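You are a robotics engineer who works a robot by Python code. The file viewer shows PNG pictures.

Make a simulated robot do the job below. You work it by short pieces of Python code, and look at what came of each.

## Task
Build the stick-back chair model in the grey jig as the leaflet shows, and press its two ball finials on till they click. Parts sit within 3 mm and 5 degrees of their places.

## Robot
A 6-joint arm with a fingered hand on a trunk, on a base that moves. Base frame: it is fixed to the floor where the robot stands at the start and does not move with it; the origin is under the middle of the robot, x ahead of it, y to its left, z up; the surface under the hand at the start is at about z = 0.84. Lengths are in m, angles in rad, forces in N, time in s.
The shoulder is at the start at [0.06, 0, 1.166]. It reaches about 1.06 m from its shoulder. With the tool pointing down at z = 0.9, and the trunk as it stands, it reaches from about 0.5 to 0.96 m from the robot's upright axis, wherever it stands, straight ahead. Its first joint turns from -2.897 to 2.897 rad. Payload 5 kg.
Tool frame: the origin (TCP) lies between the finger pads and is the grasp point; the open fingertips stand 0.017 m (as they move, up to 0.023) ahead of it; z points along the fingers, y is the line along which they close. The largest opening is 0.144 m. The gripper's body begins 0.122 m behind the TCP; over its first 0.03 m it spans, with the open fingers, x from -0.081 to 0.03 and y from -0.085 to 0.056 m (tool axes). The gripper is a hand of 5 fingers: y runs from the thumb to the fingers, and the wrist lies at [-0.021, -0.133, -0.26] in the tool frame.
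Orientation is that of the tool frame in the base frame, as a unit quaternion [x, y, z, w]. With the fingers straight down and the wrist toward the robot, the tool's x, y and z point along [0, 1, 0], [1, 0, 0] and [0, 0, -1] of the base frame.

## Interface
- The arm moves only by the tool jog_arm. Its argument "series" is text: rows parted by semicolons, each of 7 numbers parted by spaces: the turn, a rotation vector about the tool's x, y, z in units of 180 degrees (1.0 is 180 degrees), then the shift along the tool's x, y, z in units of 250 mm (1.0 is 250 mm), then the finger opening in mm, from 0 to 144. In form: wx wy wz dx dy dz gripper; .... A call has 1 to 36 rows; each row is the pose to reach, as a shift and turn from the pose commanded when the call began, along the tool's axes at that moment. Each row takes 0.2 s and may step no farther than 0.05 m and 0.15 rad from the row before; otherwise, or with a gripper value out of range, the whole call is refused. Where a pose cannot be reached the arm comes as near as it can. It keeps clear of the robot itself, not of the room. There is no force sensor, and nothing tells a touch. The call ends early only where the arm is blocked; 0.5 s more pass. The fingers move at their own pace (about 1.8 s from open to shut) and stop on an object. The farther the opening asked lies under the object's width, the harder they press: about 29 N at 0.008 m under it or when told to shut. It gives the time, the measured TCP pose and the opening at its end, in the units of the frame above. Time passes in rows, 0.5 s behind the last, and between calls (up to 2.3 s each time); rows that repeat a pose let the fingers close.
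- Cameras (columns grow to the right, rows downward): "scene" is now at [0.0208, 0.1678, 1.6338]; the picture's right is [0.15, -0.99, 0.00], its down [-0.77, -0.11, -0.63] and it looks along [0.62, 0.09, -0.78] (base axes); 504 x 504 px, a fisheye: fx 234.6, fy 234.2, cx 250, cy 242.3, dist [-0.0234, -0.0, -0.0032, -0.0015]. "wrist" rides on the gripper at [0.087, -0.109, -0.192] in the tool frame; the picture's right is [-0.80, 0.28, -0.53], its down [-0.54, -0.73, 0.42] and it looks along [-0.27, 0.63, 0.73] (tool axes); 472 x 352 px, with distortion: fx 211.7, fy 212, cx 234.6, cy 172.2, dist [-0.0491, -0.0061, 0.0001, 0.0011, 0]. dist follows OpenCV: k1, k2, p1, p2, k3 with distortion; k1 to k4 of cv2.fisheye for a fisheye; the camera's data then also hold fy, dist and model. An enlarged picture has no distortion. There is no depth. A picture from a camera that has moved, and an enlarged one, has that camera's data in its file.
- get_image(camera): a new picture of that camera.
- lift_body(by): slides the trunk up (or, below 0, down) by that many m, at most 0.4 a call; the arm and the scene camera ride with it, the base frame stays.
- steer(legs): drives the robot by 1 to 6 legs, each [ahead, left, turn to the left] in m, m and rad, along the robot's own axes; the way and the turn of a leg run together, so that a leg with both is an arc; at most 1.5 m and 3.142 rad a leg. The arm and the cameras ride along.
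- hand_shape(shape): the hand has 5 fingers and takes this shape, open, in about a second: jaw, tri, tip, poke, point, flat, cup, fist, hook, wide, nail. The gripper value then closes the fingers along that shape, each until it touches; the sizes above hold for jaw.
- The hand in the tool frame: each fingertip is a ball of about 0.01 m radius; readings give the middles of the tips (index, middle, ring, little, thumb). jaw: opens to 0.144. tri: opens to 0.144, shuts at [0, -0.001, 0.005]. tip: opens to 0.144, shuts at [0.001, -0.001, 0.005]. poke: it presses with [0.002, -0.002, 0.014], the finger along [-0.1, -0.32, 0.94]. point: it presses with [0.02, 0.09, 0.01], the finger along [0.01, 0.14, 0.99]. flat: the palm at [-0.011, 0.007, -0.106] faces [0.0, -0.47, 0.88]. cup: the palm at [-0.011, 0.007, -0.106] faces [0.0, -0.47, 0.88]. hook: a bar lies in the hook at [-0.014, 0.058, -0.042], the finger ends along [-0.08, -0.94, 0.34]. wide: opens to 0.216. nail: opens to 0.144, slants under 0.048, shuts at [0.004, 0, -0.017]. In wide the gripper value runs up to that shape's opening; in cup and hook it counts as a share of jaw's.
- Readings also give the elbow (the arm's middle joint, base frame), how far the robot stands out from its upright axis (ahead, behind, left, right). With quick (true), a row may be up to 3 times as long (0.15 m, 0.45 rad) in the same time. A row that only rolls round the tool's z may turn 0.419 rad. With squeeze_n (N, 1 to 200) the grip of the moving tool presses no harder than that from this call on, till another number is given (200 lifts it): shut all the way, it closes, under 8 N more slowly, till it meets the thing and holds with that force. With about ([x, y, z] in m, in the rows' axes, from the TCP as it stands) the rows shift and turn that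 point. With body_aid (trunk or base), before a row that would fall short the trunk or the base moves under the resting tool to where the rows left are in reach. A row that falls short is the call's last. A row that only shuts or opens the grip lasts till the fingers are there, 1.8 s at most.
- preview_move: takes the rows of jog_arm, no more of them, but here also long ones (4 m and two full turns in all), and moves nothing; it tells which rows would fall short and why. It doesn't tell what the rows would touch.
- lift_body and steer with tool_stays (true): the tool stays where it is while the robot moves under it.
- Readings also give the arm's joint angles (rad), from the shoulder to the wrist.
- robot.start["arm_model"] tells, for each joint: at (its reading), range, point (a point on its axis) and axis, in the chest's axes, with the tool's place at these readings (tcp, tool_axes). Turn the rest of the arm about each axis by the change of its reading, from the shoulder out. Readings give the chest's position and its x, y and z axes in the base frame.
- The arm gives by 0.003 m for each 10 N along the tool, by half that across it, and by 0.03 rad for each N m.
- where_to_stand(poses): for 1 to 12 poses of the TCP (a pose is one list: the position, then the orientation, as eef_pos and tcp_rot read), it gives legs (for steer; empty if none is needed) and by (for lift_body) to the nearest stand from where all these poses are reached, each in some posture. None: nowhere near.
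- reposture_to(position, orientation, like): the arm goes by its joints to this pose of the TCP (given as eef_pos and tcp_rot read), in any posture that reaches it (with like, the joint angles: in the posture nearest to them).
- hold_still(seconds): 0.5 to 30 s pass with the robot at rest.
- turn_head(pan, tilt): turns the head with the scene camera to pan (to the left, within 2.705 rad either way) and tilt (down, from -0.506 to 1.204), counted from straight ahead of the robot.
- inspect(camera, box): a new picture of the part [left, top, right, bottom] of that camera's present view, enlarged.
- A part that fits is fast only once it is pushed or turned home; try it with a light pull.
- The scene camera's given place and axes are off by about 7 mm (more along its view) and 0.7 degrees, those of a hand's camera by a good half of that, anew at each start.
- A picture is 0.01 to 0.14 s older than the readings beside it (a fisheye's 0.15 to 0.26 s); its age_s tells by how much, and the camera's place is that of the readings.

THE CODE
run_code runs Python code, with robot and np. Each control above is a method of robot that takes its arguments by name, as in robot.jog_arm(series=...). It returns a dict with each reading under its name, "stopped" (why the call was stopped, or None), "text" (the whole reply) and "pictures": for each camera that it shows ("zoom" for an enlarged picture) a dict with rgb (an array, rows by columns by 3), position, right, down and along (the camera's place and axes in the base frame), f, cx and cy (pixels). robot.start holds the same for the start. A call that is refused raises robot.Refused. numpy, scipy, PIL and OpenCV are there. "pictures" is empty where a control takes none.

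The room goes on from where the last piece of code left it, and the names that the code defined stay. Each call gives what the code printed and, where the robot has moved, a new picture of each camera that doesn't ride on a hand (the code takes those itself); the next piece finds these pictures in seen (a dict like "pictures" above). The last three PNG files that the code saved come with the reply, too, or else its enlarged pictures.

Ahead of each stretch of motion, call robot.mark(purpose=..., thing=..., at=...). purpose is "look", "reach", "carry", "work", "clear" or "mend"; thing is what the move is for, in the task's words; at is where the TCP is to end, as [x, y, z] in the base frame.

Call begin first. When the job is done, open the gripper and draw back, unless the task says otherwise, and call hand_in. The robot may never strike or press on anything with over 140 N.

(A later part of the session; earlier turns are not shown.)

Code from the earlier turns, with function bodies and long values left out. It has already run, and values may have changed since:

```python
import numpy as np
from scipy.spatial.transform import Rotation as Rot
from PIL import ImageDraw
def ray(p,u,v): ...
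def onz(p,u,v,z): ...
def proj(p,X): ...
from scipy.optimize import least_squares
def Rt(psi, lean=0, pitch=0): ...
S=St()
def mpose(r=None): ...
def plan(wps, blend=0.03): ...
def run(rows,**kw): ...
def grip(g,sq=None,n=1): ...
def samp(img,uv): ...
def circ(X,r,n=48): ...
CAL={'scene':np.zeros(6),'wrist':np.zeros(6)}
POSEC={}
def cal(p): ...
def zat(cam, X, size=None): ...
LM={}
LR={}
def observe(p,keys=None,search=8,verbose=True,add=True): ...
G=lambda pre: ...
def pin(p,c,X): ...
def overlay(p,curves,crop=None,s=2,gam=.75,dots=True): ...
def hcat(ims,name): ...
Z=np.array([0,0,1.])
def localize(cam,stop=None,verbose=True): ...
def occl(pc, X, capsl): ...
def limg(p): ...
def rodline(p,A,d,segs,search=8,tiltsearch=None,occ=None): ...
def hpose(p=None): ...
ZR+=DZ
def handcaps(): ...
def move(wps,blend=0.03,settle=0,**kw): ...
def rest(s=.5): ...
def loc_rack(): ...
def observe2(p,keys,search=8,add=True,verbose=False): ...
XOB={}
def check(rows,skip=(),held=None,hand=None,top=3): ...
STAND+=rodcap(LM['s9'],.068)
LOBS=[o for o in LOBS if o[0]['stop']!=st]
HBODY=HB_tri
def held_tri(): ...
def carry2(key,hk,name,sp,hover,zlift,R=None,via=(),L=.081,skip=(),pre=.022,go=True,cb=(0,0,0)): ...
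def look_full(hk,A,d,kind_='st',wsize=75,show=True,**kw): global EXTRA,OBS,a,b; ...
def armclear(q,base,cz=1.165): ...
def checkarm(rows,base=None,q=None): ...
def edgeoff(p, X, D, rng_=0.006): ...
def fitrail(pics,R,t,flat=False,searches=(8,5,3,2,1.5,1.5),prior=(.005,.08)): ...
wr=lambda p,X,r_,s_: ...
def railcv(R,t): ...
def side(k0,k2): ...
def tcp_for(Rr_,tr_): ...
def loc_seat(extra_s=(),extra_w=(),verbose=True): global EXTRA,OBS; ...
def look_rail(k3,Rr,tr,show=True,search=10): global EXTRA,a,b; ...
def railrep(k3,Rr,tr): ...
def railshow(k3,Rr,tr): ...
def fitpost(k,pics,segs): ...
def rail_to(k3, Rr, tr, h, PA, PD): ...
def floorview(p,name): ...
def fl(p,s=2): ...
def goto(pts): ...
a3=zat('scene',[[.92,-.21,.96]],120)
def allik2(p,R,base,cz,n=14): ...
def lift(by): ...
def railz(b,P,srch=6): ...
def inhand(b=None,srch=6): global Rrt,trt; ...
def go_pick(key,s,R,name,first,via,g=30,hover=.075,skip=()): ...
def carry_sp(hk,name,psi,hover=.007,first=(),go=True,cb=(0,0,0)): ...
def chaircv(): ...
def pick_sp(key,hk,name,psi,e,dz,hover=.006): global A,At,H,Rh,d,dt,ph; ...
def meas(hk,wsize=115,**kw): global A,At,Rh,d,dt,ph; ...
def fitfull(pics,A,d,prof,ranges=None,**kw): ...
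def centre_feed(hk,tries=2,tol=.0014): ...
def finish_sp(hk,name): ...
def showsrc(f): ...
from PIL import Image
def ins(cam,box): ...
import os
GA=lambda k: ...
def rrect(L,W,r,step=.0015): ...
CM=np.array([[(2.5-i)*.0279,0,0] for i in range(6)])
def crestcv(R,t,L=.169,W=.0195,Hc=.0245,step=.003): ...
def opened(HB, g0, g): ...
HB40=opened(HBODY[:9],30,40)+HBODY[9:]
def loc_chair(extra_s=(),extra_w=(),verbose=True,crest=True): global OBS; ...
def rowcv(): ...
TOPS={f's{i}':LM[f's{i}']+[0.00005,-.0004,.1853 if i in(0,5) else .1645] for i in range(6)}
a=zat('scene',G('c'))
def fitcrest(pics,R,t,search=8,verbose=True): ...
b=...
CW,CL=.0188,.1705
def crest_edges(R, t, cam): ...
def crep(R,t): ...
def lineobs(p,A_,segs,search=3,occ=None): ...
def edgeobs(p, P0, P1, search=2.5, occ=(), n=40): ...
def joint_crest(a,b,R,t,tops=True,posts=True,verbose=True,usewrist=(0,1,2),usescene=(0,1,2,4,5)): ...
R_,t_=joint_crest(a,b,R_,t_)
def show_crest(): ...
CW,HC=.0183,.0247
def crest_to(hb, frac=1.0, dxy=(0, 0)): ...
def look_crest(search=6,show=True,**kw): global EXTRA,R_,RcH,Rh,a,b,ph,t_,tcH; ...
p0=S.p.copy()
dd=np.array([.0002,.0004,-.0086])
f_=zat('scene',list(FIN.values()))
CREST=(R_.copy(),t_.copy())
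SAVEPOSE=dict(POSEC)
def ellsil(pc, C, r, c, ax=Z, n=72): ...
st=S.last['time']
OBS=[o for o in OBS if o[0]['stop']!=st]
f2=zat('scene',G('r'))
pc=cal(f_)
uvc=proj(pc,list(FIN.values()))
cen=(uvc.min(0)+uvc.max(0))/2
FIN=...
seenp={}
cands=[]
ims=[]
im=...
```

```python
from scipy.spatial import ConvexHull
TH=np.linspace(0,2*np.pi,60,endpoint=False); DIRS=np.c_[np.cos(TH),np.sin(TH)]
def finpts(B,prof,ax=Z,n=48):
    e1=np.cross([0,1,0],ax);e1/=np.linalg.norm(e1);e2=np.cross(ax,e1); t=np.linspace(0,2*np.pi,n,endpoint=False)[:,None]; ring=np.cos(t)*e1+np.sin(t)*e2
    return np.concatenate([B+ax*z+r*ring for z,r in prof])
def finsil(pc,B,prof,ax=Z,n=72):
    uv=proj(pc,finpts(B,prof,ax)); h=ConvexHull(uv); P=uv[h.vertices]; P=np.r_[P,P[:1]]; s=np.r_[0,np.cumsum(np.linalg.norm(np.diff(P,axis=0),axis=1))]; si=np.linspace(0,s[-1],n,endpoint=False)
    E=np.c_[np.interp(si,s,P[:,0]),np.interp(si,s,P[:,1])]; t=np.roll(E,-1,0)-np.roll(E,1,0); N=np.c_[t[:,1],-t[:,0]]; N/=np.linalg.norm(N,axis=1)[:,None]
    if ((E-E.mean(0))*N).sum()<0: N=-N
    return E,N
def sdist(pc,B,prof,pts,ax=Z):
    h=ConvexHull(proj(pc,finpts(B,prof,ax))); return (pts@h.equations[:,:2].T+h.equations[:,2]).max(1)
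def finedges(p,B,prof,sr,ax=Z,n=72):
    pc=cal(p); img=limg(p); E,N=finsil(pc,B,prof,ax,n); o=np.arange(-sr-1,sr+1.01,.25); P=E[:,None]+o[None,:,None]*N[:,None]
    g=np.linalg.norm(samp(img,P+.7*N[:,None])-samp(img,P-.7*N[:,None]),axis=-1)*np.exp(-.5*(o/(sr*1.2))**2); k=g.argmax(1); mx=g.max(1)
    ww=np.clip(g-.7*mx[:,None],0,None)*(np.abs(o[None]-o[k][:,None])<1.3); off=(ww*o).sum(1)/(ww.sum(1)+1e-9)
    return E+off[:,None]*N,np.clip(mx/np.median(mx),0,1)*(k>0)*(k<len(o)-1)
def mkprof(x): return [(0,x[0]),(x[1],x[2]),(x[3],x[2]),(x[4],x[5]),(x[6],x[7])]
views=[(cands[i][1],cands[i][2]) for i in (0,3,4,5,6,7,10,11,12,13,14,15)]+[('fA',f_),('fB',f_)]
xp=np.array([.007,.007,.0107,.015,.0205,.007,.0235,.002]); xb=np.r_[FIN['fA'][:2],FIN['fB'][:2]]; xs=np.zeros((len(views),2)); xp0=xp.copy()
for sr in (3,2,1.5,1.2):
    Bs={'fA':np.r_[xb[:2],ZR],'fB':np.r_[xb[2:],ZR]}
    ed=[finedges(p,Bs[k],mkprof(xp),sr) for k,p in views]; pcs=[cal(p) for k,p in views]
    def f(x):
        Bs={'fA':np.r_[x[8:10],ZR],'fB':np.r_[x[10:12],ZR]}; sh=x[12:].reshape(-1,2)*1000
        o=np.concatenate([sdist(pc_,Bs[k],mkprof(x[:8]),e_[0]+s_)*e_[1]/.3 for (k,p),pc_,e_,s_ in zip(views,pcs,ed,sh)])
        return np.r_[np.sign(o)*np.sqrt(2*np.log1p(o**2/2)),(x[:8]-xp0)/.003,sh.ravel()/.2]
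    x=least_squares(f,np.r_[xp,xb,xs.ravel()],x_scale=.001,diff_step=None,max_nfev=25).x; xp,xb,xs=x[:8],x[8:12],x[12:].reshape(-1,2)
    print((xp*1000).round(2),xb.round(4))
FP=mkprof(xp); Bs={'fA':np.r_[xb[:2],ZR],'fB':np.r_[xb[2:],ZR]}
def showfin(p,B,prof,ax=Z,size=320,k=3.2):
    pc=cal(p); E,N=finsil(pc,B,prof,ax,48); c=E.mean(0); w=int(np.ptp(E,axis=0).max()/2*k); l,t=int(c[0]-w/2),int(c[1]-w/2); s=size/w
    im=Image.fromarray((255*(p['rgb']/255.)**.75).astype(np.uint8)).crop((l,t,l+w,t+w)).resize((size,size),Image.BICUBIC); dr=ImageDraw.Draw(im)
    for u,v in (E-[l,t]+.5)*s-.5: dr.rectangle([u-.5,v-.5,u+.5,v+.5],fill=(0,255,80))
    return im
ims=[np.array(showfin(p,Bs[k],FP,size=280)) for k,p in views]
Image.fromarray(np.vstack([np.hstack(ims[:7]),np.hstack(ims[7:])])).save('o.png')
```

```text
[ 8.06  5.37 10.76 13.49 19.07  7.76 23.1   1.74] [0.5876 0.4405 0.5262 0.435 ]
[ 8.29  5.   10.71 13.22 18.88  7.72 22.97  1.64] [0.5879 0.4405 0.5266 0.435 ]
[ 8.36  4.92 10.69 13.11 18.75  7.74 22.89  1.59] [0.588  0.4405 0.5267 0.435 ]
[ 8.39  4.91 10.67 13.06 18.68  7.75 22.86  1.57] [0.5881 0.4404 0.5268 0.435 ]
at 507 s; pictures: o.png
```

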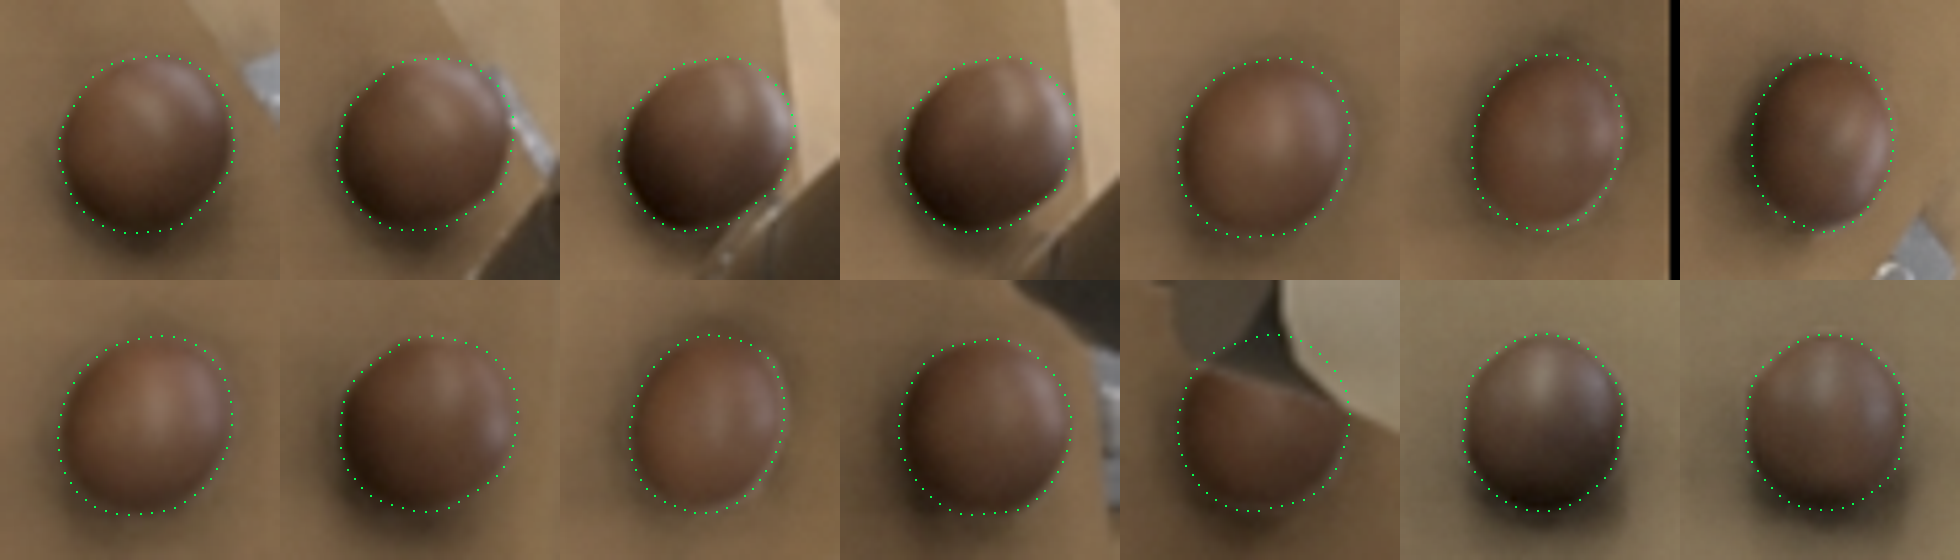

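```python
POSEC.update({k:v for k,v in SAVEPOSE.items() if k[1]==S.last['time']})
ph,Rh=hpose(); S.p=ph.copy()
BALL=np.array([.0003,.0003,.005]); GH=.012
Rf=Rt(4.4,0,-3)
tgt=Bs['fB']+Z*GH-Rf@BALL
wp=[dict(p=S.p+Z*.03,v=.016,b=.008),dict(p=S.p+[-.01,.02,.055],v=.03,b=.02),dict(p=[.57,.42,1.21],R=Rf,g=38,v=.045,b=.07),dict(p=tgt+Z*.07,v=.045,b=0),dict(p=tgt+Z*.016,v=.02)]
rows=plan(wp); c=check(rows,hand=HB40,top=4); ca=checkarm(rows)
def fitfin(pics,B,ax=Z,searches=(5,3,2,1.5),occ=None,prior=(.004,.004,.004),tilt=0,verbose=True,mask=None):
    B=np.array(B,float); B0=B.copy(); ax=np.array(ax,float); ax0=ax.copy()
    for sr in searches:
        D=[]
        for p in pics:
            pc=cal(p); mmpx=((B-pc['position'])@pc['along'])/p['f']*1000; e_,w=finedges(p,B,FP,max(1.5,sr*.5/mmpx) if sr>1.5 else 1.5,ax)
            C=B+ax*.011; X3=np.array([(lambda o,v:o+v*((C-o)@v)/(v@v))(*ray(pc,*uv)) for uv in e_])
            w=w*~occl(pc,X3,handcaps() if occ is None else occ)
            if mask: w=w*mask(p,e_,X3)
            D.append((pc,e_,w,max(.3,sr*.12/mmpx)))
        def f(x,raw=False):
            a_=ax0+np.r_[x[3:],0]; a_/=np.linalg.norm(a_)
            o=[sdist(pc,B0+x[:3],FP,e_,a_)*w/sg for pc,e_,w,sg in D]
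            if raw: return o
            o=np.concatenate(o); return np.r_[np.sign(o)*np.sqrt(2*np.log1p(o**2/2))*.6,x[:3]/prior,x[3:]/max(tilt,1e-5)]
        x=least_squares(f,np.r_[B-B0,(ax-ax0)[:2]],x_scale=[.001]*3+[.03]*2,max_nfev=30).x; B=B0+x[:3]; ax=ax0+np.r_[x[3:],0]; ax/=np.linalg.norm(ax)
    if verbose: print('finial base',B.round(4),'tilt',np.degrees(ax[:2]).round(1),'inl',[(int((d_[2]>.3).sum()),round(float((np.abs(o[d_[2]>.3])<1.5).mean()),2)) for d_,o in zip(D,f(x,True)) if (d_[2]>.3).any()])
    return B,ax
def look_fin(key):
    global OBS,a,b,ph,Rh
    st=S.last['time']; OBS=[o for o in OBS if o[0]['stop']!=st]
    a=zat('scene',[Bs[key]]); b=zat('wrist',[Bs[key]+Z*.012],90); b2=zat('wrist',G('r'),220); a2=zat('scene',G('r'))
    for p in (a2,b2): observe(p,['r0','r1','r2','r3'],search=9)
    localize('scene'); localize('wrist'); ph,Rh=hpose()
    B,_=fitfin([b],Bs[key],prior=(.003,.003,.0002)); e=B+Z*GH-(ph+Rh@BALL); print('vs before mm',((B-Bs[key])*1000).round(2),'ball - pinch mm',(e*1000).round(2))
    hcat([showfin(b,B,FP,size=700,k=7),showfin(a,B,FP,size=700,k=10)],'o.png'); return B,e
if c>.003 and ca>.01:
    robot.mark(purpose='reach',thing='first ball finial',at=list(tgt)); run(rows); rest(); B,e=look_fin('fB')
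```

```text
clearance mm (row,part): [('crest', 4, 0, 0), ('spCt', 14, 0, 0), ('spBt', 18, 0, 0), ('spC', 20, 0, 0)] rows 17
arm clearance (0.087, 'railL', 3, 17) ik err 0.0 max step 0.49 j4 1.67 2.29 min|j6| 0.23 end [-0.37  0.34  0.    2.29 -2.31  0.29  2.42]
t 511.3 pos [0.5247 0.4333 0.8936] err mm [-1.6 -1.4  0.6] rot err [-0.0047 -0.0016 -0.0033] w 0.0372 stop None
  tips [0.0124, 0.0288, 0.0064] [0.0001, -0.0297, 0.0043] q [-0.372, 0.33, 0.0, 2.293, -2.292, 0.298, 2.402] chest [-0.0403, 0.2529, 1.163]
t 511.8 pos [0.5238 0.4355 0.8945] err mm [-2.5  0.8  1.5] rot err [-0.0047 -0.0016 -0.0033] w 0.0372 stop None
  tips [0.0124, 0.0288, 0.0064] [0.0001, -0.0297, 0.0043] q [-0.375, 0.33, 0.0, 2.295, -2.29, 0.3, 2.403] chest [-0.0404, 0.2528, 1.163]
scene 511.8 r3(-2.0,-0.9;21.1)
wrist 511.8 r0(0.5,0.1;20.8) r1(0.2,-0.2;20.9) r2(-0.1,-0.4;20.9) r3(-0.4,-0.7;20.9)
 loc scene 1 0 [ 0.0004  0.0002  0.     -0.0005  0.001  -0.    ] rms 0.01 max 0.01
 loc wrist 4 0 [-0.0005 -0.0001  0.0011 -0.0001  0.0003 -0.0006] rms 0.06 max 0.12
finial base [0.5268 0.4348 0.86  ] tilt [-0.  0.] inl [(56, 1.0)]
vs before mm [ 0.   -0.25 -0.02] ball - pinch mm [  1.28   0.64 -15.38]
at 512 s; pictures: scene, o.png
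```

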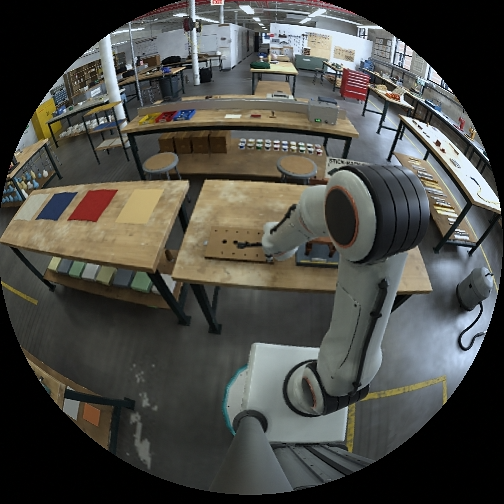

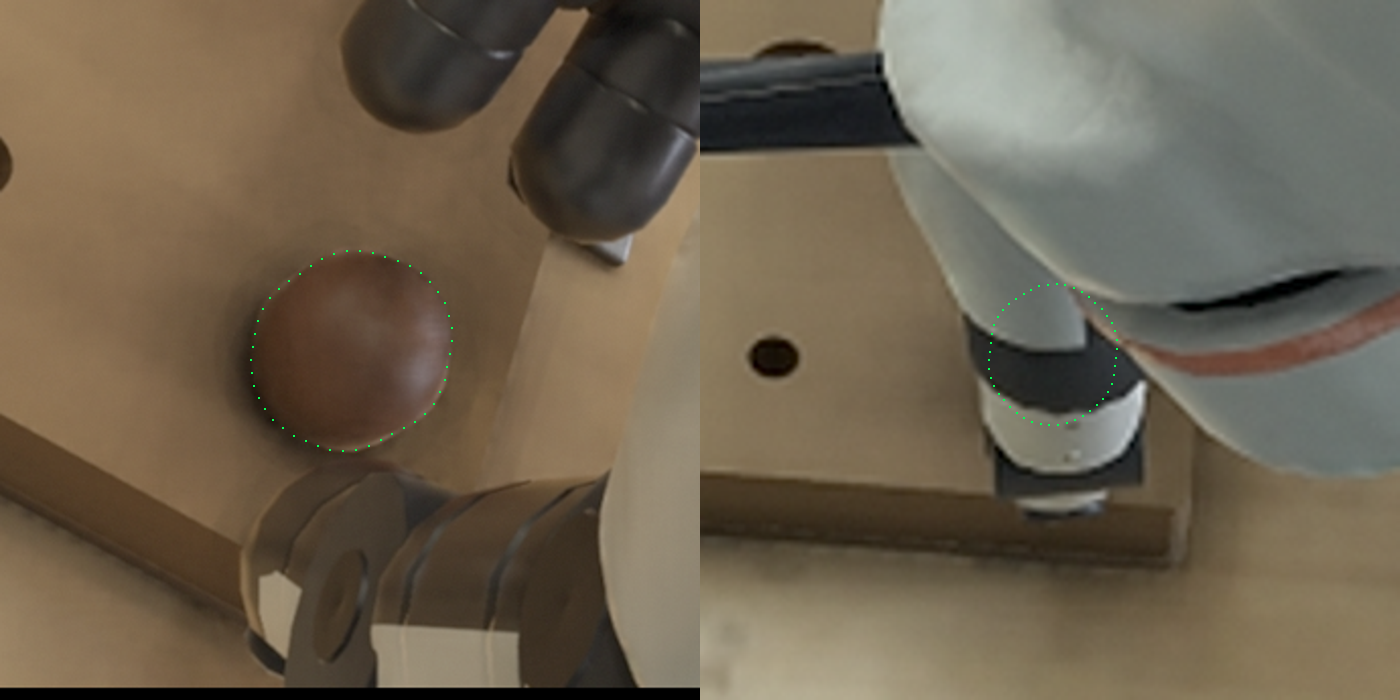

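```python
Bs['fB']=B*[1,1,0]+Z*ZR
move([dict(p=S.p+e*[.8,.8,1]-Z*.0003,v=.007,g=28)]); rest(); B,e=look_fin('fB')
```

```text
t 512.8 pos [0.5256 0.4363 0.8789] err mm [-1.7  1.1  1.5] rot err [-0.0047 -0.0016 -0.0048] w 0.0315 stop None
  tips [0.0116, 0.0227, 0.0053] [-0.0002, -0.024, 0.0044] q [-0.375, 0.375, 0.0, 2.283, -2.389, 0.325, 2.492] chest [-0.0404, 0.2529, 1.163]
t 513.3 pos [0.5256 0.4363 0.879 ] err mm [-1.7  1.1  1.6] rot err [-0.0047 -0.0016 -0.0048] w 0.0253 stop None
  tips [0.0118, 0.023, 0.0065] [0.0002, -0.0229, 0.0042] q [-0.375, 0.375, 0.0, 2.285, -2.391, 0.326, 2.494] chest [-0.0404, 0.2529, 1.163]
scene 513.3 r1(-1.8,-0.7;21.1) r2(-1.9,-0.8;21.1) r3(-1.9,-0.8;21.1)
wrist 513.3 r0(-1.5,0.3;20.9) r1(-1.8,0.2;20.9) r2(-2.2,-0.0;20.9) r3(-2.6,-0.2;20.9)
 loc scene 3 0 [ 0.0004  0.0002  0.0001 -0.0004  0.0009 -0.0002] rms 0.03 max 0.03
 loc wrist 4 0 [ 0.0007 -0.0002  0.0008 -0.0001  0.0008  0.0002] rms 0.03 max 0.07
finial base [0.5293 0.4353 0.86  ] tilt [-0.  0.] inl [(44, 0.98)]
vs before mm [ 2.5   0.56 -0.02] ball - pinch mm [ 1.42  0.24 -0.52]
at 513 s; pictures: scene, o.png
```

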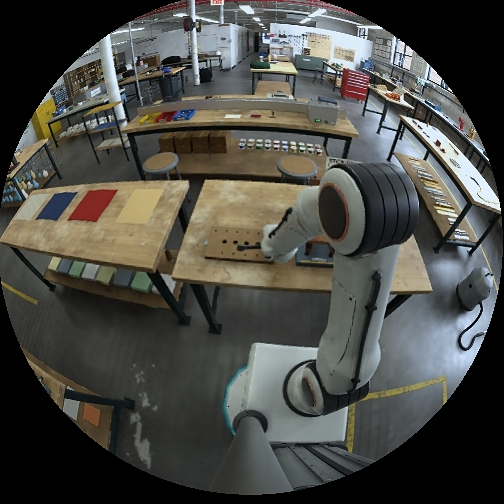

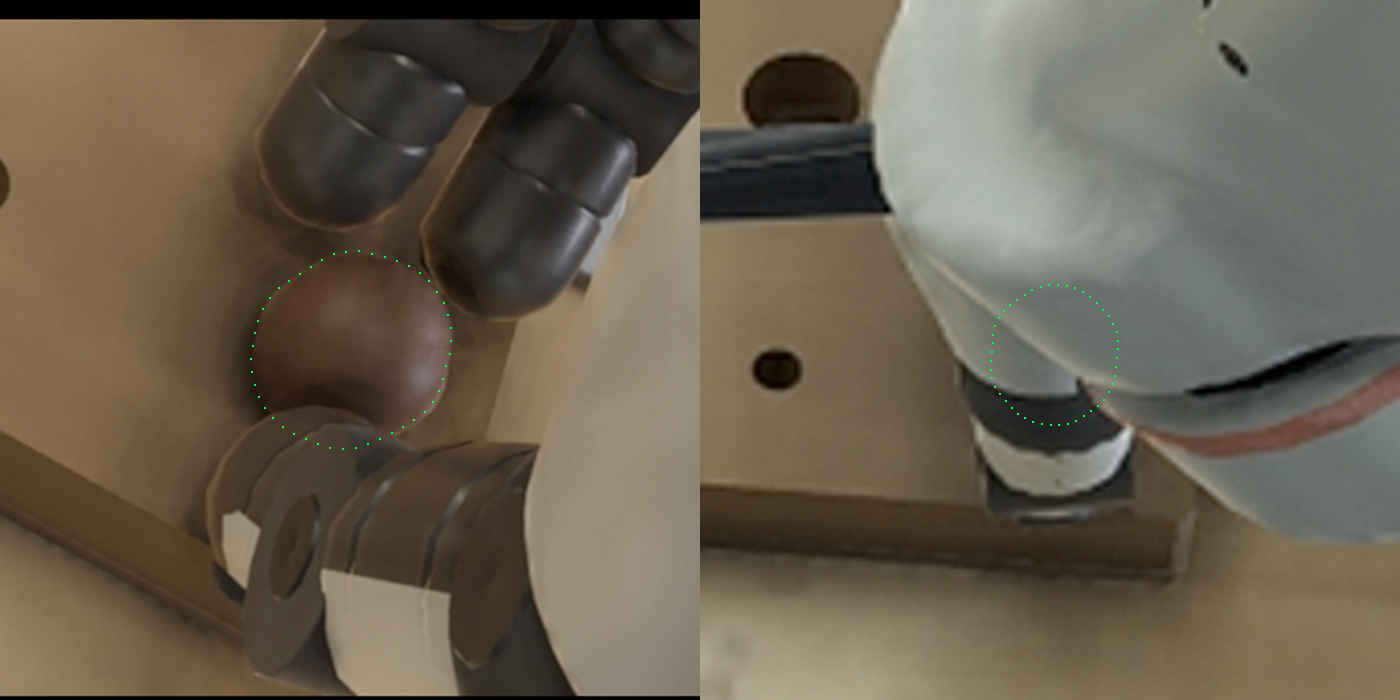

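```python
b=zat('wrist',[B+Z*.012],79)
B2,ax2=fitfin([b],B,prior=(.003,.003,.0005),tilt=.2)
t_=np.array(S.last['fingertips']); ph,Rh=hpose(); TP=t_[[0,1,4]]@Rh.T+ph; print('tips rel. ball base mm',((TP-B)*1000).round(1),np.linalg.norm((TP-B)[:,:2],axis=1)*1000)
hcat([showfin(b,Bs['fB'],FP,size=650,k=4.5),showfin(b,B,FP,size=650,k=4.5),showfin(b,B2,FP,ax2,size=650,k=4.5)],'o.png')
b4=zat('wrist',[Bs['fA'],B],150); BA,_=fitfin([b4],Bs['fA'],prior=(.003,.003,.0002)); print('fA shift',(BA-Bs['fA'])*1000)
hcat([overlay(b4,[circ(Bs['fB'],.0084),circ(Bs['fA'],.0084)],None,3)],'p.png')
```

```text
finial base [0.5296 0.4351 0.8601] tilt [-0.9  1.4] inl [(44, 0.98)]
tips rel. ball base mm [[ 20.4  12.9  12.3]
 [ 23.  -10.3  13.7]
 [-24.6  -2.   12. ]] [24.1574 25.1502 24.6396]
finial base [0.5881 0.4404 0.8601] tilt [0. 0.] inl []
fA shift [0. 0. 0.]
at 513 s; pictures: o.png, p.png
```

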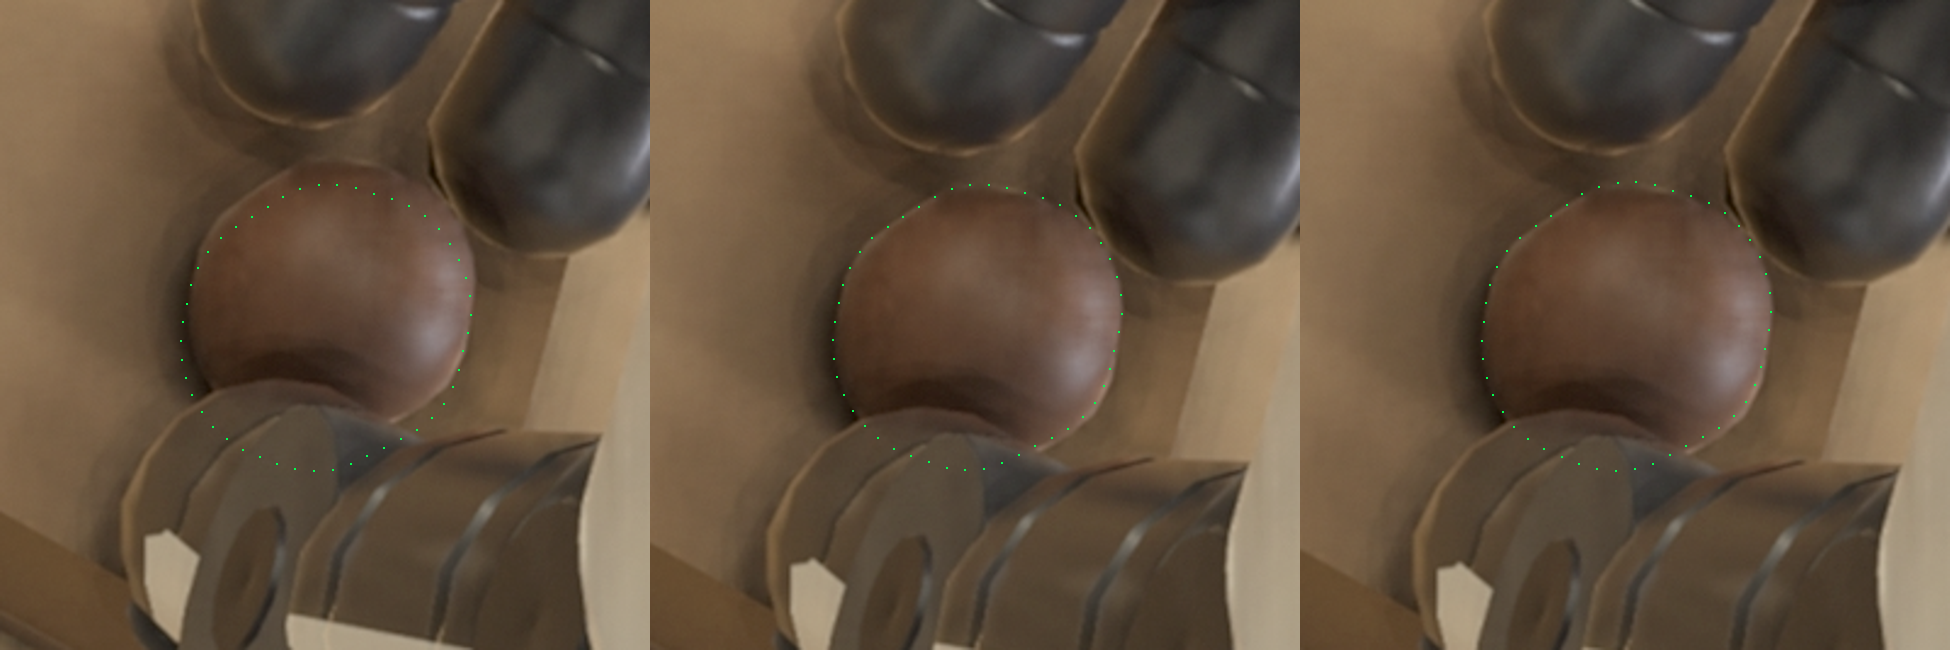

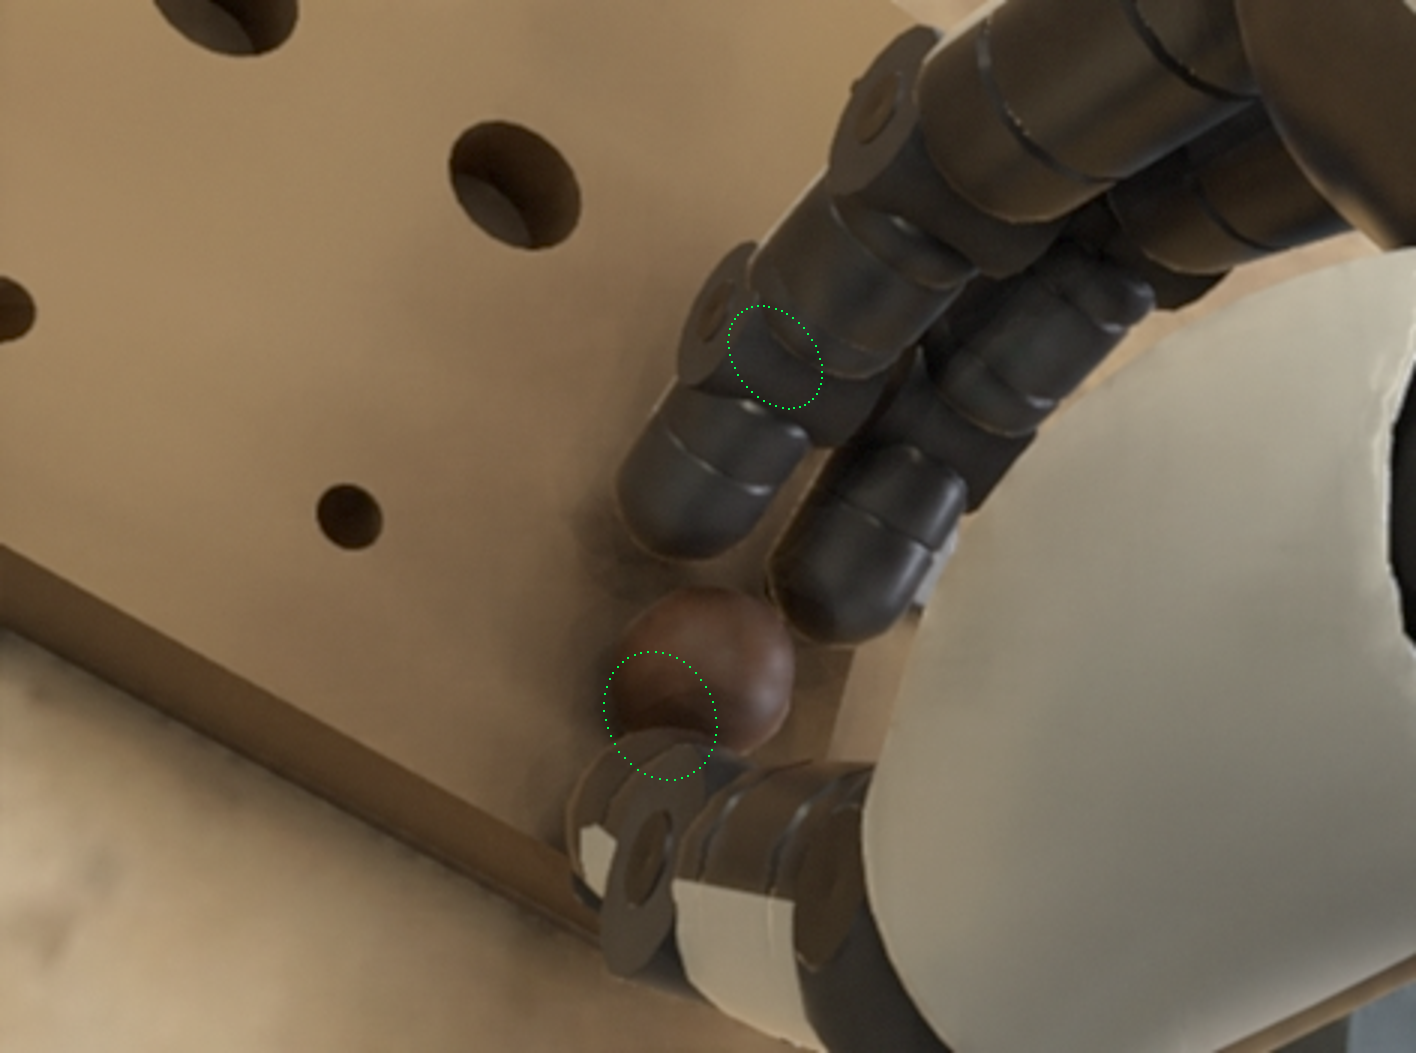

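```python
run([(S.p-Z*.001,S.R,28)]+[(S.p-Z*.001,S.R,0)]*3,squeeze_n=5)
t_=np.array(S.last['fingertips']); print(t_[[0,1,4]],'depth',((t_[0,1]+t_[1,1])/2-t_[4,1])*1000)
st=S.last['time']; b2=zat('wrist',G('r'),220); observe(b2,['r0','r1','r2','r3'],search=9); localize('wrist'); ph,Rh=hpose()
b=zat('wrist',[B+Z*.012],79); B2,ax2=fitfin([b],B,prior=(.003,.003,.0005),tilt=.2)
TP=t_[[0,1,4]]@Rh.T+ph; print('tips rel. ball base mm',((TP-B2)*1000).round(1),np.linalg.norm((TP-B2)[:,:2],axis=1)*1000)
hcat([showfin(b,B2,FP,ax2,size=800,k=4.5)],'o.png')
```

```text
t 515.2 pos [0.5241 0.4356 0.878 ] err mm [-3.2  0.4  1.6] rot err [-0.0033 -0.0002 -0.0033] w 0.01 stop None
  tips [0.012, 0.0145, 0.0062] [-0.0007, -0.0199, 0.005] q [-0.374, 0.375, 0.0, 2.285, -2.393, 0.325, 2.496] chest [-0.0406, 0.2528, 1.163]
[[ 0.012   0.0145  0.0062]
 [-0.0122  0.0148  0.0051]
 [-0.0007 -0.0199  0.005 ]] depth 34.55
wrist 515.2 r0(-1.5,0.2;20.8) r1(-1.9,0.0;20.9) r2(-2.3,-0.1;20.9) r3(-2.7,-0.3;20.9)
 loc wrist 4 0 [ 0.0007 -0.0002  0.0008 -0.0001  0.0008  0.0002] rms 0.05 max 0.09
finial base [0.5273 0.4346 0.86  ] tilt [-2.7 -2. ] inl [(36, 1.0)]
tips rel. ball base mm [[ 13.3  12.6  11.4]
 [ 15.3 -11.5  12.6]
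 [-20.1  -2.6  10.7]] [18.3081 19.1288 20.2809]
at 515 s; pictures: scene, o.png
```

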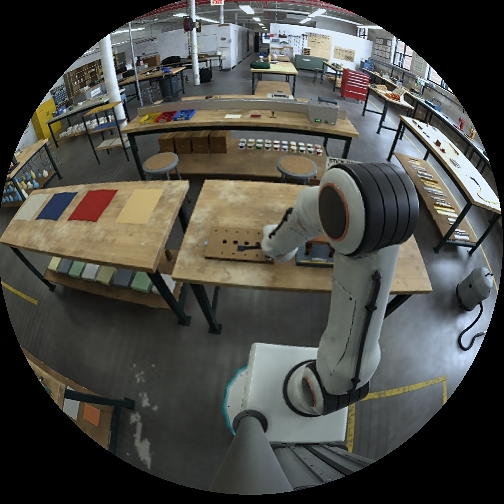

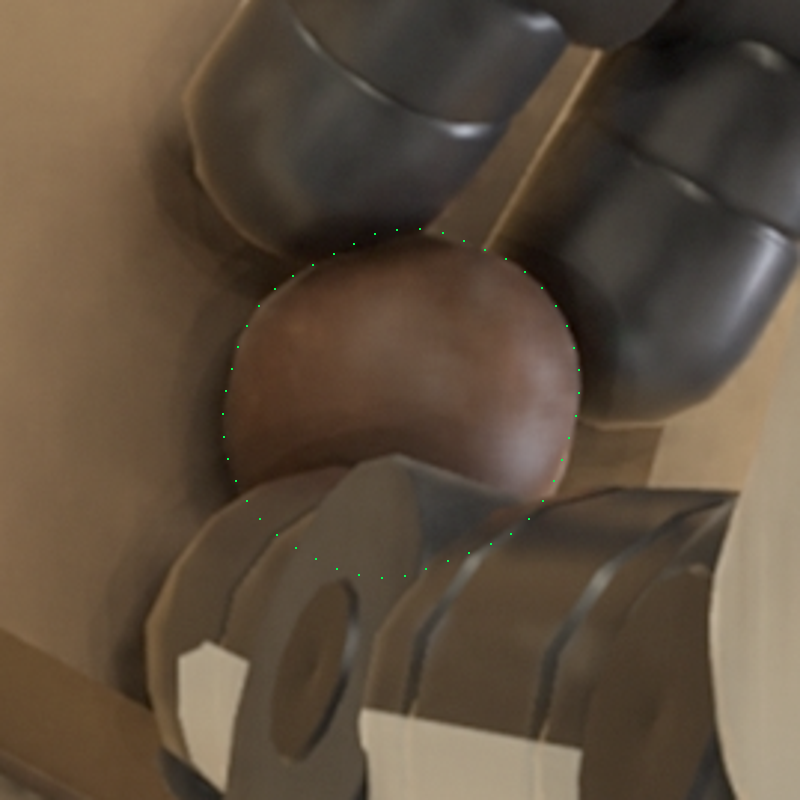

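```python
B2,_=fitfin([b],B2,prior=(.003,.003,.0001)); BH=Rh.T@(B2-ph); AH=Rh.T@Z; print('in hand',BH,AH); BH0=BH.copy(); S.p=ph.copy(); S.R=Rh.copy() if False else S.R
HBf=opened(HBODY[:9],30,14)+HBODY[9:]
def Rfor(psi,AH):
    R=Rt(psi,0,-3); dw=R@AH; return Rot.from_rotvec(np.cross(dw,Z)).as_matrix()@R
def depth():
    t3=np.array(S.last['fingertips']); return ((t3[0,1]+t3[1,1])/2-t3[4,1])*1000
Rq=Rfor(26,AH); pq=TOPS['s0']+Z*.0045-Rq@BH
wp=[dict(p=S.p+Z*.025,v=.012,b=.008),dict(p=[.575,.42,1.16],v=.04,b=.07),dict(p=pq+[-.012,.022,.018],R=Rq,v=.035,b=.015),dict(p=pq,v=.012)]
rows=plan(wp); heldf=(BH+AH*.0107,BH+AH*.012,.0107); c=check(rows,hand=HBf,held=heldf,top=4); ca=checkarm(rows)
if c>.001 and ca>.01:
    robot.mark(purpose='carry',thing='first ball finial',at=list(pq-Z*.0147)); run(rows); rest(); print('depth',depth())
    pm,Rm=mpose(); EXTRA=list(STAND)+[XOB['crest'],(pm+Rm@BALL,pm+Rm@BALL+Z*.001,.012)]
    a=zat('scene',[TOPS['s0']]); b=zat('wrist',[TOPS['s0']+Z*.005],100); a2,b3=loc_chair([a],[b]); ph,Rh=hpose()
    Bn,axn=fitfin([b],ph+Rh@BH,Rh@AH,prior=(.0007,.0007,.002)); print('base - top',(Bn-TOPS['s0'])*1000,'in hand shift',(Rh.T@(Bn-ph)-BH0)*1000)
    cv=crestcv(*CREST,CL,CW,HC)+[circ(TOPS['s0'],.0019,10),circ(Bn,.0084,20)]
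    hcat([overlay(a,cv,([TOPS['s0']],120,120),7),overlay(b,cv,None,2)],'o.png'); hcat([showfin(a,Bn,FP,axn,700,4.5),showfin(b,Bn,FP,axn,700,4.5)],'p.png')
```

```text
finial base [0.5268 0.4343 0.86  ] tilt [-0. -0.] inl [(36, 1.0)]
in hand [ 0.0002 -0.0008  0.0168] [-0.004   0.0564 -0.9984]
clearance mm (row,part): [('postLt', 6, 16, 20), ('crest', 14, 16, 20), ('spAt', 32, 16, 0), ('postL', 38, 16, 20)] rows 17
arm clearance (0.085, 'railL', 3, 1) ik err 0.0 max step 0.53 j4 1.58 2.28 min|j6| 0.22 end [ 0.08  0.19  0.    1.58  0.22  0.93 -0.99]
t 519.3 pos [0.6556 0.3062 1.211 ] err mm [-1.5  1.9  1.9] rot err [ 0.0031  0.0044 -0.0029] w 0.0098 stop None
  tips [0.013, 0.0131, 0.0057] [0.0008, -0.0195, 0.0054] q [0.08, 0.183, 0.0, 1.578, 0.208, 0.932, -0.979] chest [-0.0404, 0.2531, 1.1624]
t 519.8 pos [0.6555 0.3067 1.211 ] err mm [-1.6  2.4  1.9] rot err [ 0.0004  0.0038 -0.003 ] w 0.0098 stop None
  tips [0.013, 0.0131, 0.0057] [0.0008, -0.0195, 0.0054] q [0.079, 0.183, 0.0, 1.58, 0.206, 0.93, -0.977] chest [-0.0404, 0.2531, 1.1624]
depth 33.55
 loc scene 3 0 [ 0.0008  0.0002  0.0001 -0.0002  0.0005 -0.0008] rms 0.13 max 0.22
 loc wrist 2 0 [-0.0007 -0.     -0.0001  0.0003 -0.0009 -0.0006] rms 0.12 max 0.15
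finial base [0.6561 0.3061 1.1928] tilt [-0.  -0.2] inl [(33, 1.0)]
base - top [-1.055   1.6591  5.0783] in hand shift [-0.1493  0.0519 -0.9102]
at 520 s; pictures: scene, o.png, p.png
```

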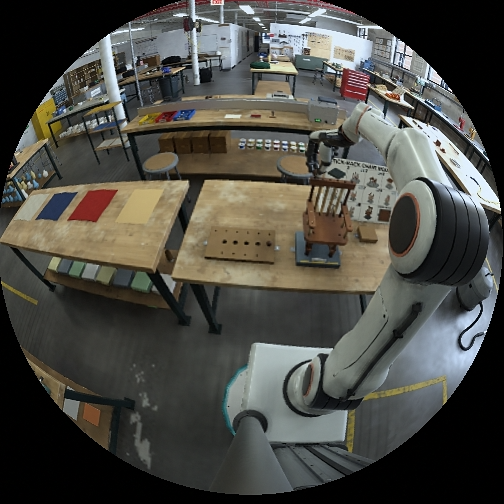

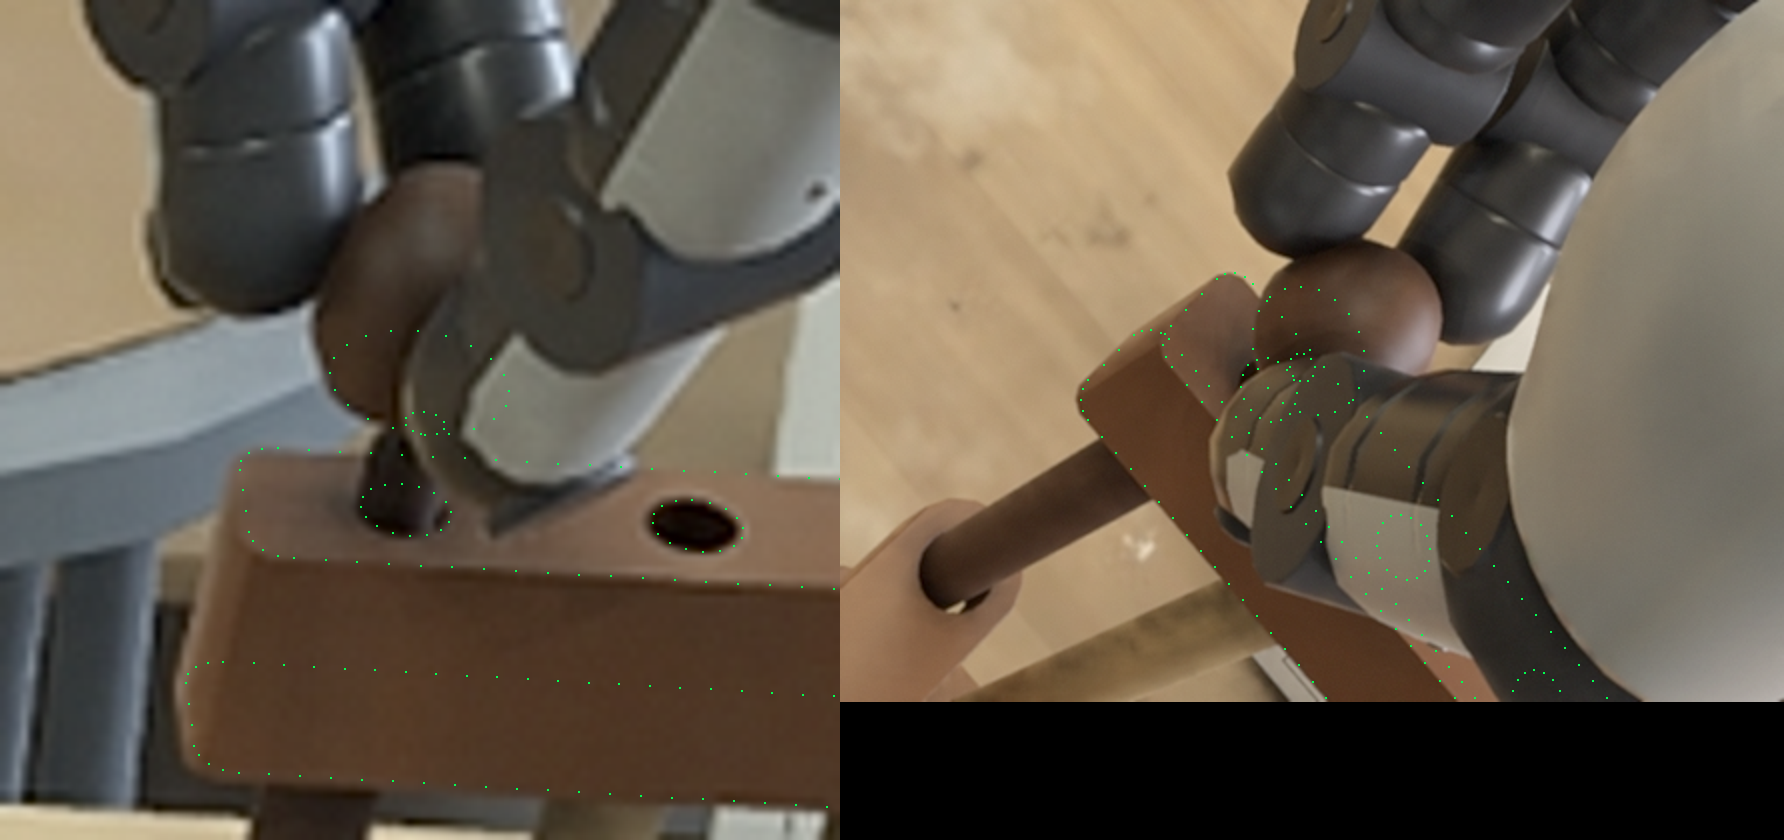

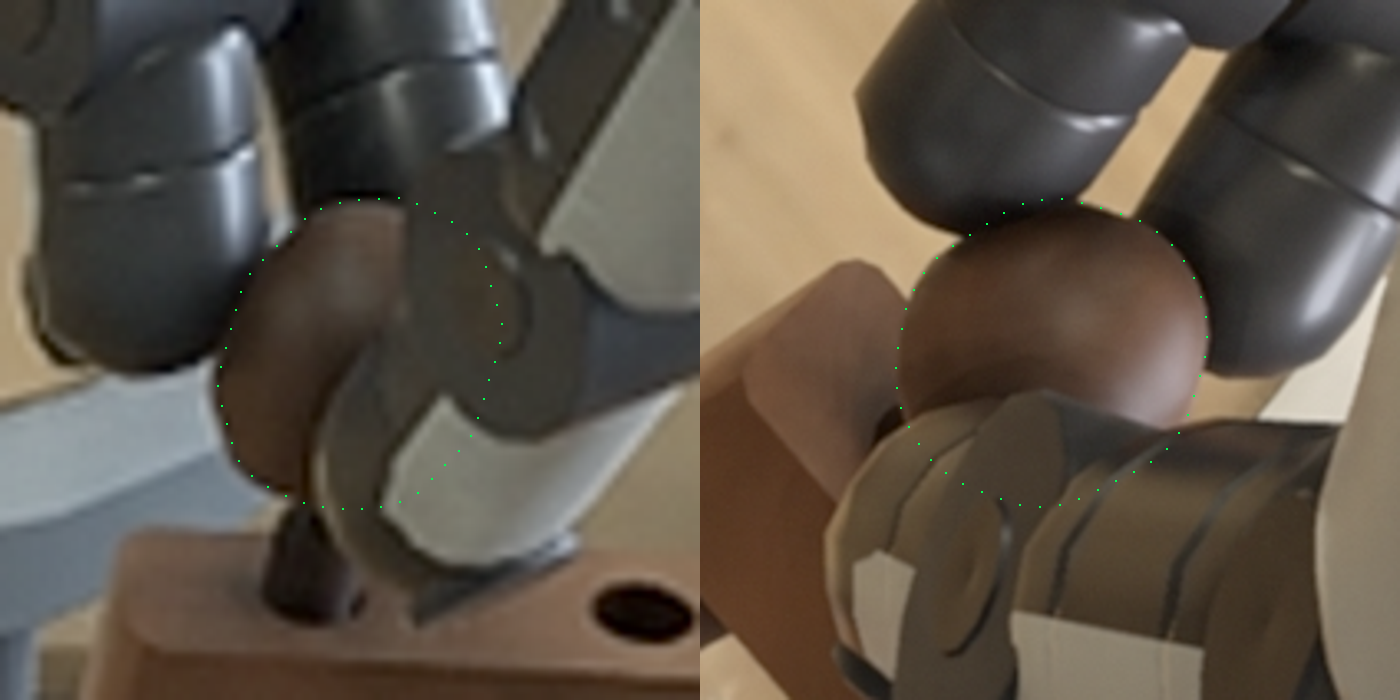

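```python
def loc_top(a,b,crest=True,verbose=True):
    # localise both cameras on seat, arm-rail and crest holes and on the rods
    global OBS,EXTRA
    st=S.last['time']; pm,Rm=mpose(); ball=[(pm+Rm@BALL,pm+Rm@BALL+Z*.001,.012)]
    EXTRA=list(STAND)+[XOB['crest']]+ball; a2,b3=loc_chair([a],[b],verbose=False)
    EXTRA=ball; a3=zat('scene',G('k'))
    if crest:
        observe2(a3,['k1','k2','k3','k4'],3); observe2(b3,['k1','k2','k3','k4'],3)
    EXTRA=list(STAND)+[XOB['crest']]+ball
    hc=handcaps()+ball+[XOB['crest']]
    for cam,pics in (('scene',[a3]),('wrist',[b,b3])):
        pts=[(p,LM[k],uv) for p,k,uv in OBS if p['stop']==st and p['cam']==cam]; lines=[]
        if crest:
          for p in pics:
            for i in range(6):
                A_=TOPS[f's{i}']*[1,1,0]+Z*1.0024; m=rodline(p,A_,Z,[(.085 if i in(0,1,5) else .05,.143,.0058)],2.5,1.5,occ=hc)
                if m and m['inl']>.6 and m['s'][1]-m['s'][0]>.025: lines.append((p,A_+np.outer(m['s'],Z),m['uv']))
        def f(x,raw=False):
            c=CAL[cam]+x; o=[(pin(p,c,X[None])[0]-uv)/.25 for p,X,uv in pts]
            for p,X,uv in lines:
                tt=uv[1]-uv[0]; n=np.array([tt[1],-tt[0]])/np.linalg.norm(tt); o.append((pin(p,c,X)-uv)@n/.6)
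            o=np.concatenate(o)
            if raw: return o
            return np.r_[np.sign(o)*np.sqrt(8*(np.sqrt(1+o**2/4)-1)),x/np.r_[.0012,.0012,.001,.0018,.0018,.0018]]
        x=least_squares(f,np.zeros(6),x_scale=.001).x; POSEC[(cam,st)]=x
        if verbose: print(' loc',cam,len(pts),len(lines),x,'chi',np.sqrt(np.mean(f(x,True)**2)).round(2))
    return a2,b3,a3
def meas_fin(k,both=True,crest=True,prior=(.0007,.0007,.002),tilt=0):
    global a,b,a2,b3,a3,Bn,axn,ph,Rh,BH
    a=zat('scene',[TOPS[k]]); b=zat('wrist',[TOPS[k]+Z*.003],100); a2,b3,a3=loc_top(a,b,crest); ph,Rh=hpose()
    Bn,axn=fitfin([a,b] if both else [b],ph+Rh@BH,Rh@AH,prior=prior,tilt=tilt,searches=(3,2,1.5)); BH=Rh.T@(Bn-ph)
    print('base - top',((Bn-TOPS[k])*1000).round(2),'above crest',round((Bn[2]-CREST[1][2])*1000,2),'in hand shift',((BH-BH0)*1000).round(2),'depth',round(depth(),1),'err',((mpose()[0]-S.p)*1000).round(1))
    cv=crestcv(*CREST,CL,CW,HC)+[circ(TOPS[k],.0019,10),circ(Bn,.0084,20)]
    hcat([overlay(a,cv,([TOPS[k]],120,120),7),overlay(b,cv,None,2)],'o.png'); hcat([showfin(a,Bn,FP,axn,700,4.5),showfin(b,Bn,FP,axn,700,4.5)],'p.png')
meas_fin('s0')
dd=TOPS['s0']+Z*.0012-Bn; print(dd*1000)
move([dict(p=S.p+dd,v=.003)]); rest(); meas_fin('s0')
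```

```text
loc scene 7 6 [ 0.0013  0.0001  0.      0.0004 -0.0001  0.001 ] chi 0.43
 loc wrist 2 7 [-0.0007  0.0002 -0.0001  0.0007 -0.0008 -0.0003] chi 0.5
finial base [0.6561 0.3061 1.1927] tilt [-0.1 -0.2] inl [(35, 0.86), (33, 1.0)]
base - top [-1.    1.61  4.96] above crest 15.13 in hand shift [-0.1   0.15 -0.87] depth 33.6 err [-1.6  2.4  1.9]
[ 1.0044 -1.6063 -3.7627]
t 520.4 pos [0.6584 0.3057 1.2069] err mm [0.3 3.  1.6] rot err [ 0.0014  0.0055 -0.003 ] w 0.0098 stop None
  tips [0.013, 0.0131, 0.0057] [0.0008, -0.0195, 0.0054] q [0.08, 0.19, 0.0, 1.58, 0.211, 0.923, -0.983] chest [-0.0403, 0.2531, 1.1624]
t 520.9 pos [0.6583 0.3057 1.207 ] err mm [0.2 3.  1.7] rot err [ 0.0004  0.0038 -0.003 ] w 0.0098 stop None
  tips [0.013, 0.0131, 0.0057] [0.0008, -0.0195, 0.0054] q [0.08, 0.19, 0.0, 1.58, 0.213, 0.923, -0.981] chest [-0.0404, 0.2531, 1.1624]
 loc scene 7 6 [ 0.0013  0.0001 -0.0001  0.0003 -0.      0.0008] chi 0.42
 loc wrist 2 7 [ 0.0003  0.0008 -0.      0.0006  0.0001 -0.0003] chi 0.5
finial base [0.6585 0.3049 1.1886] tilt [-0.  -0.2] inl [(35, 0.83), (35, 1.0)]
base - top [1.32 0.48 0.93] above crest 11.1 in hand shift [-0.3   0.37 -0.41] depth 33.6 err [0.2 3.  1.7]
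at 521 s; pictures: scene, o.png, p.png
```

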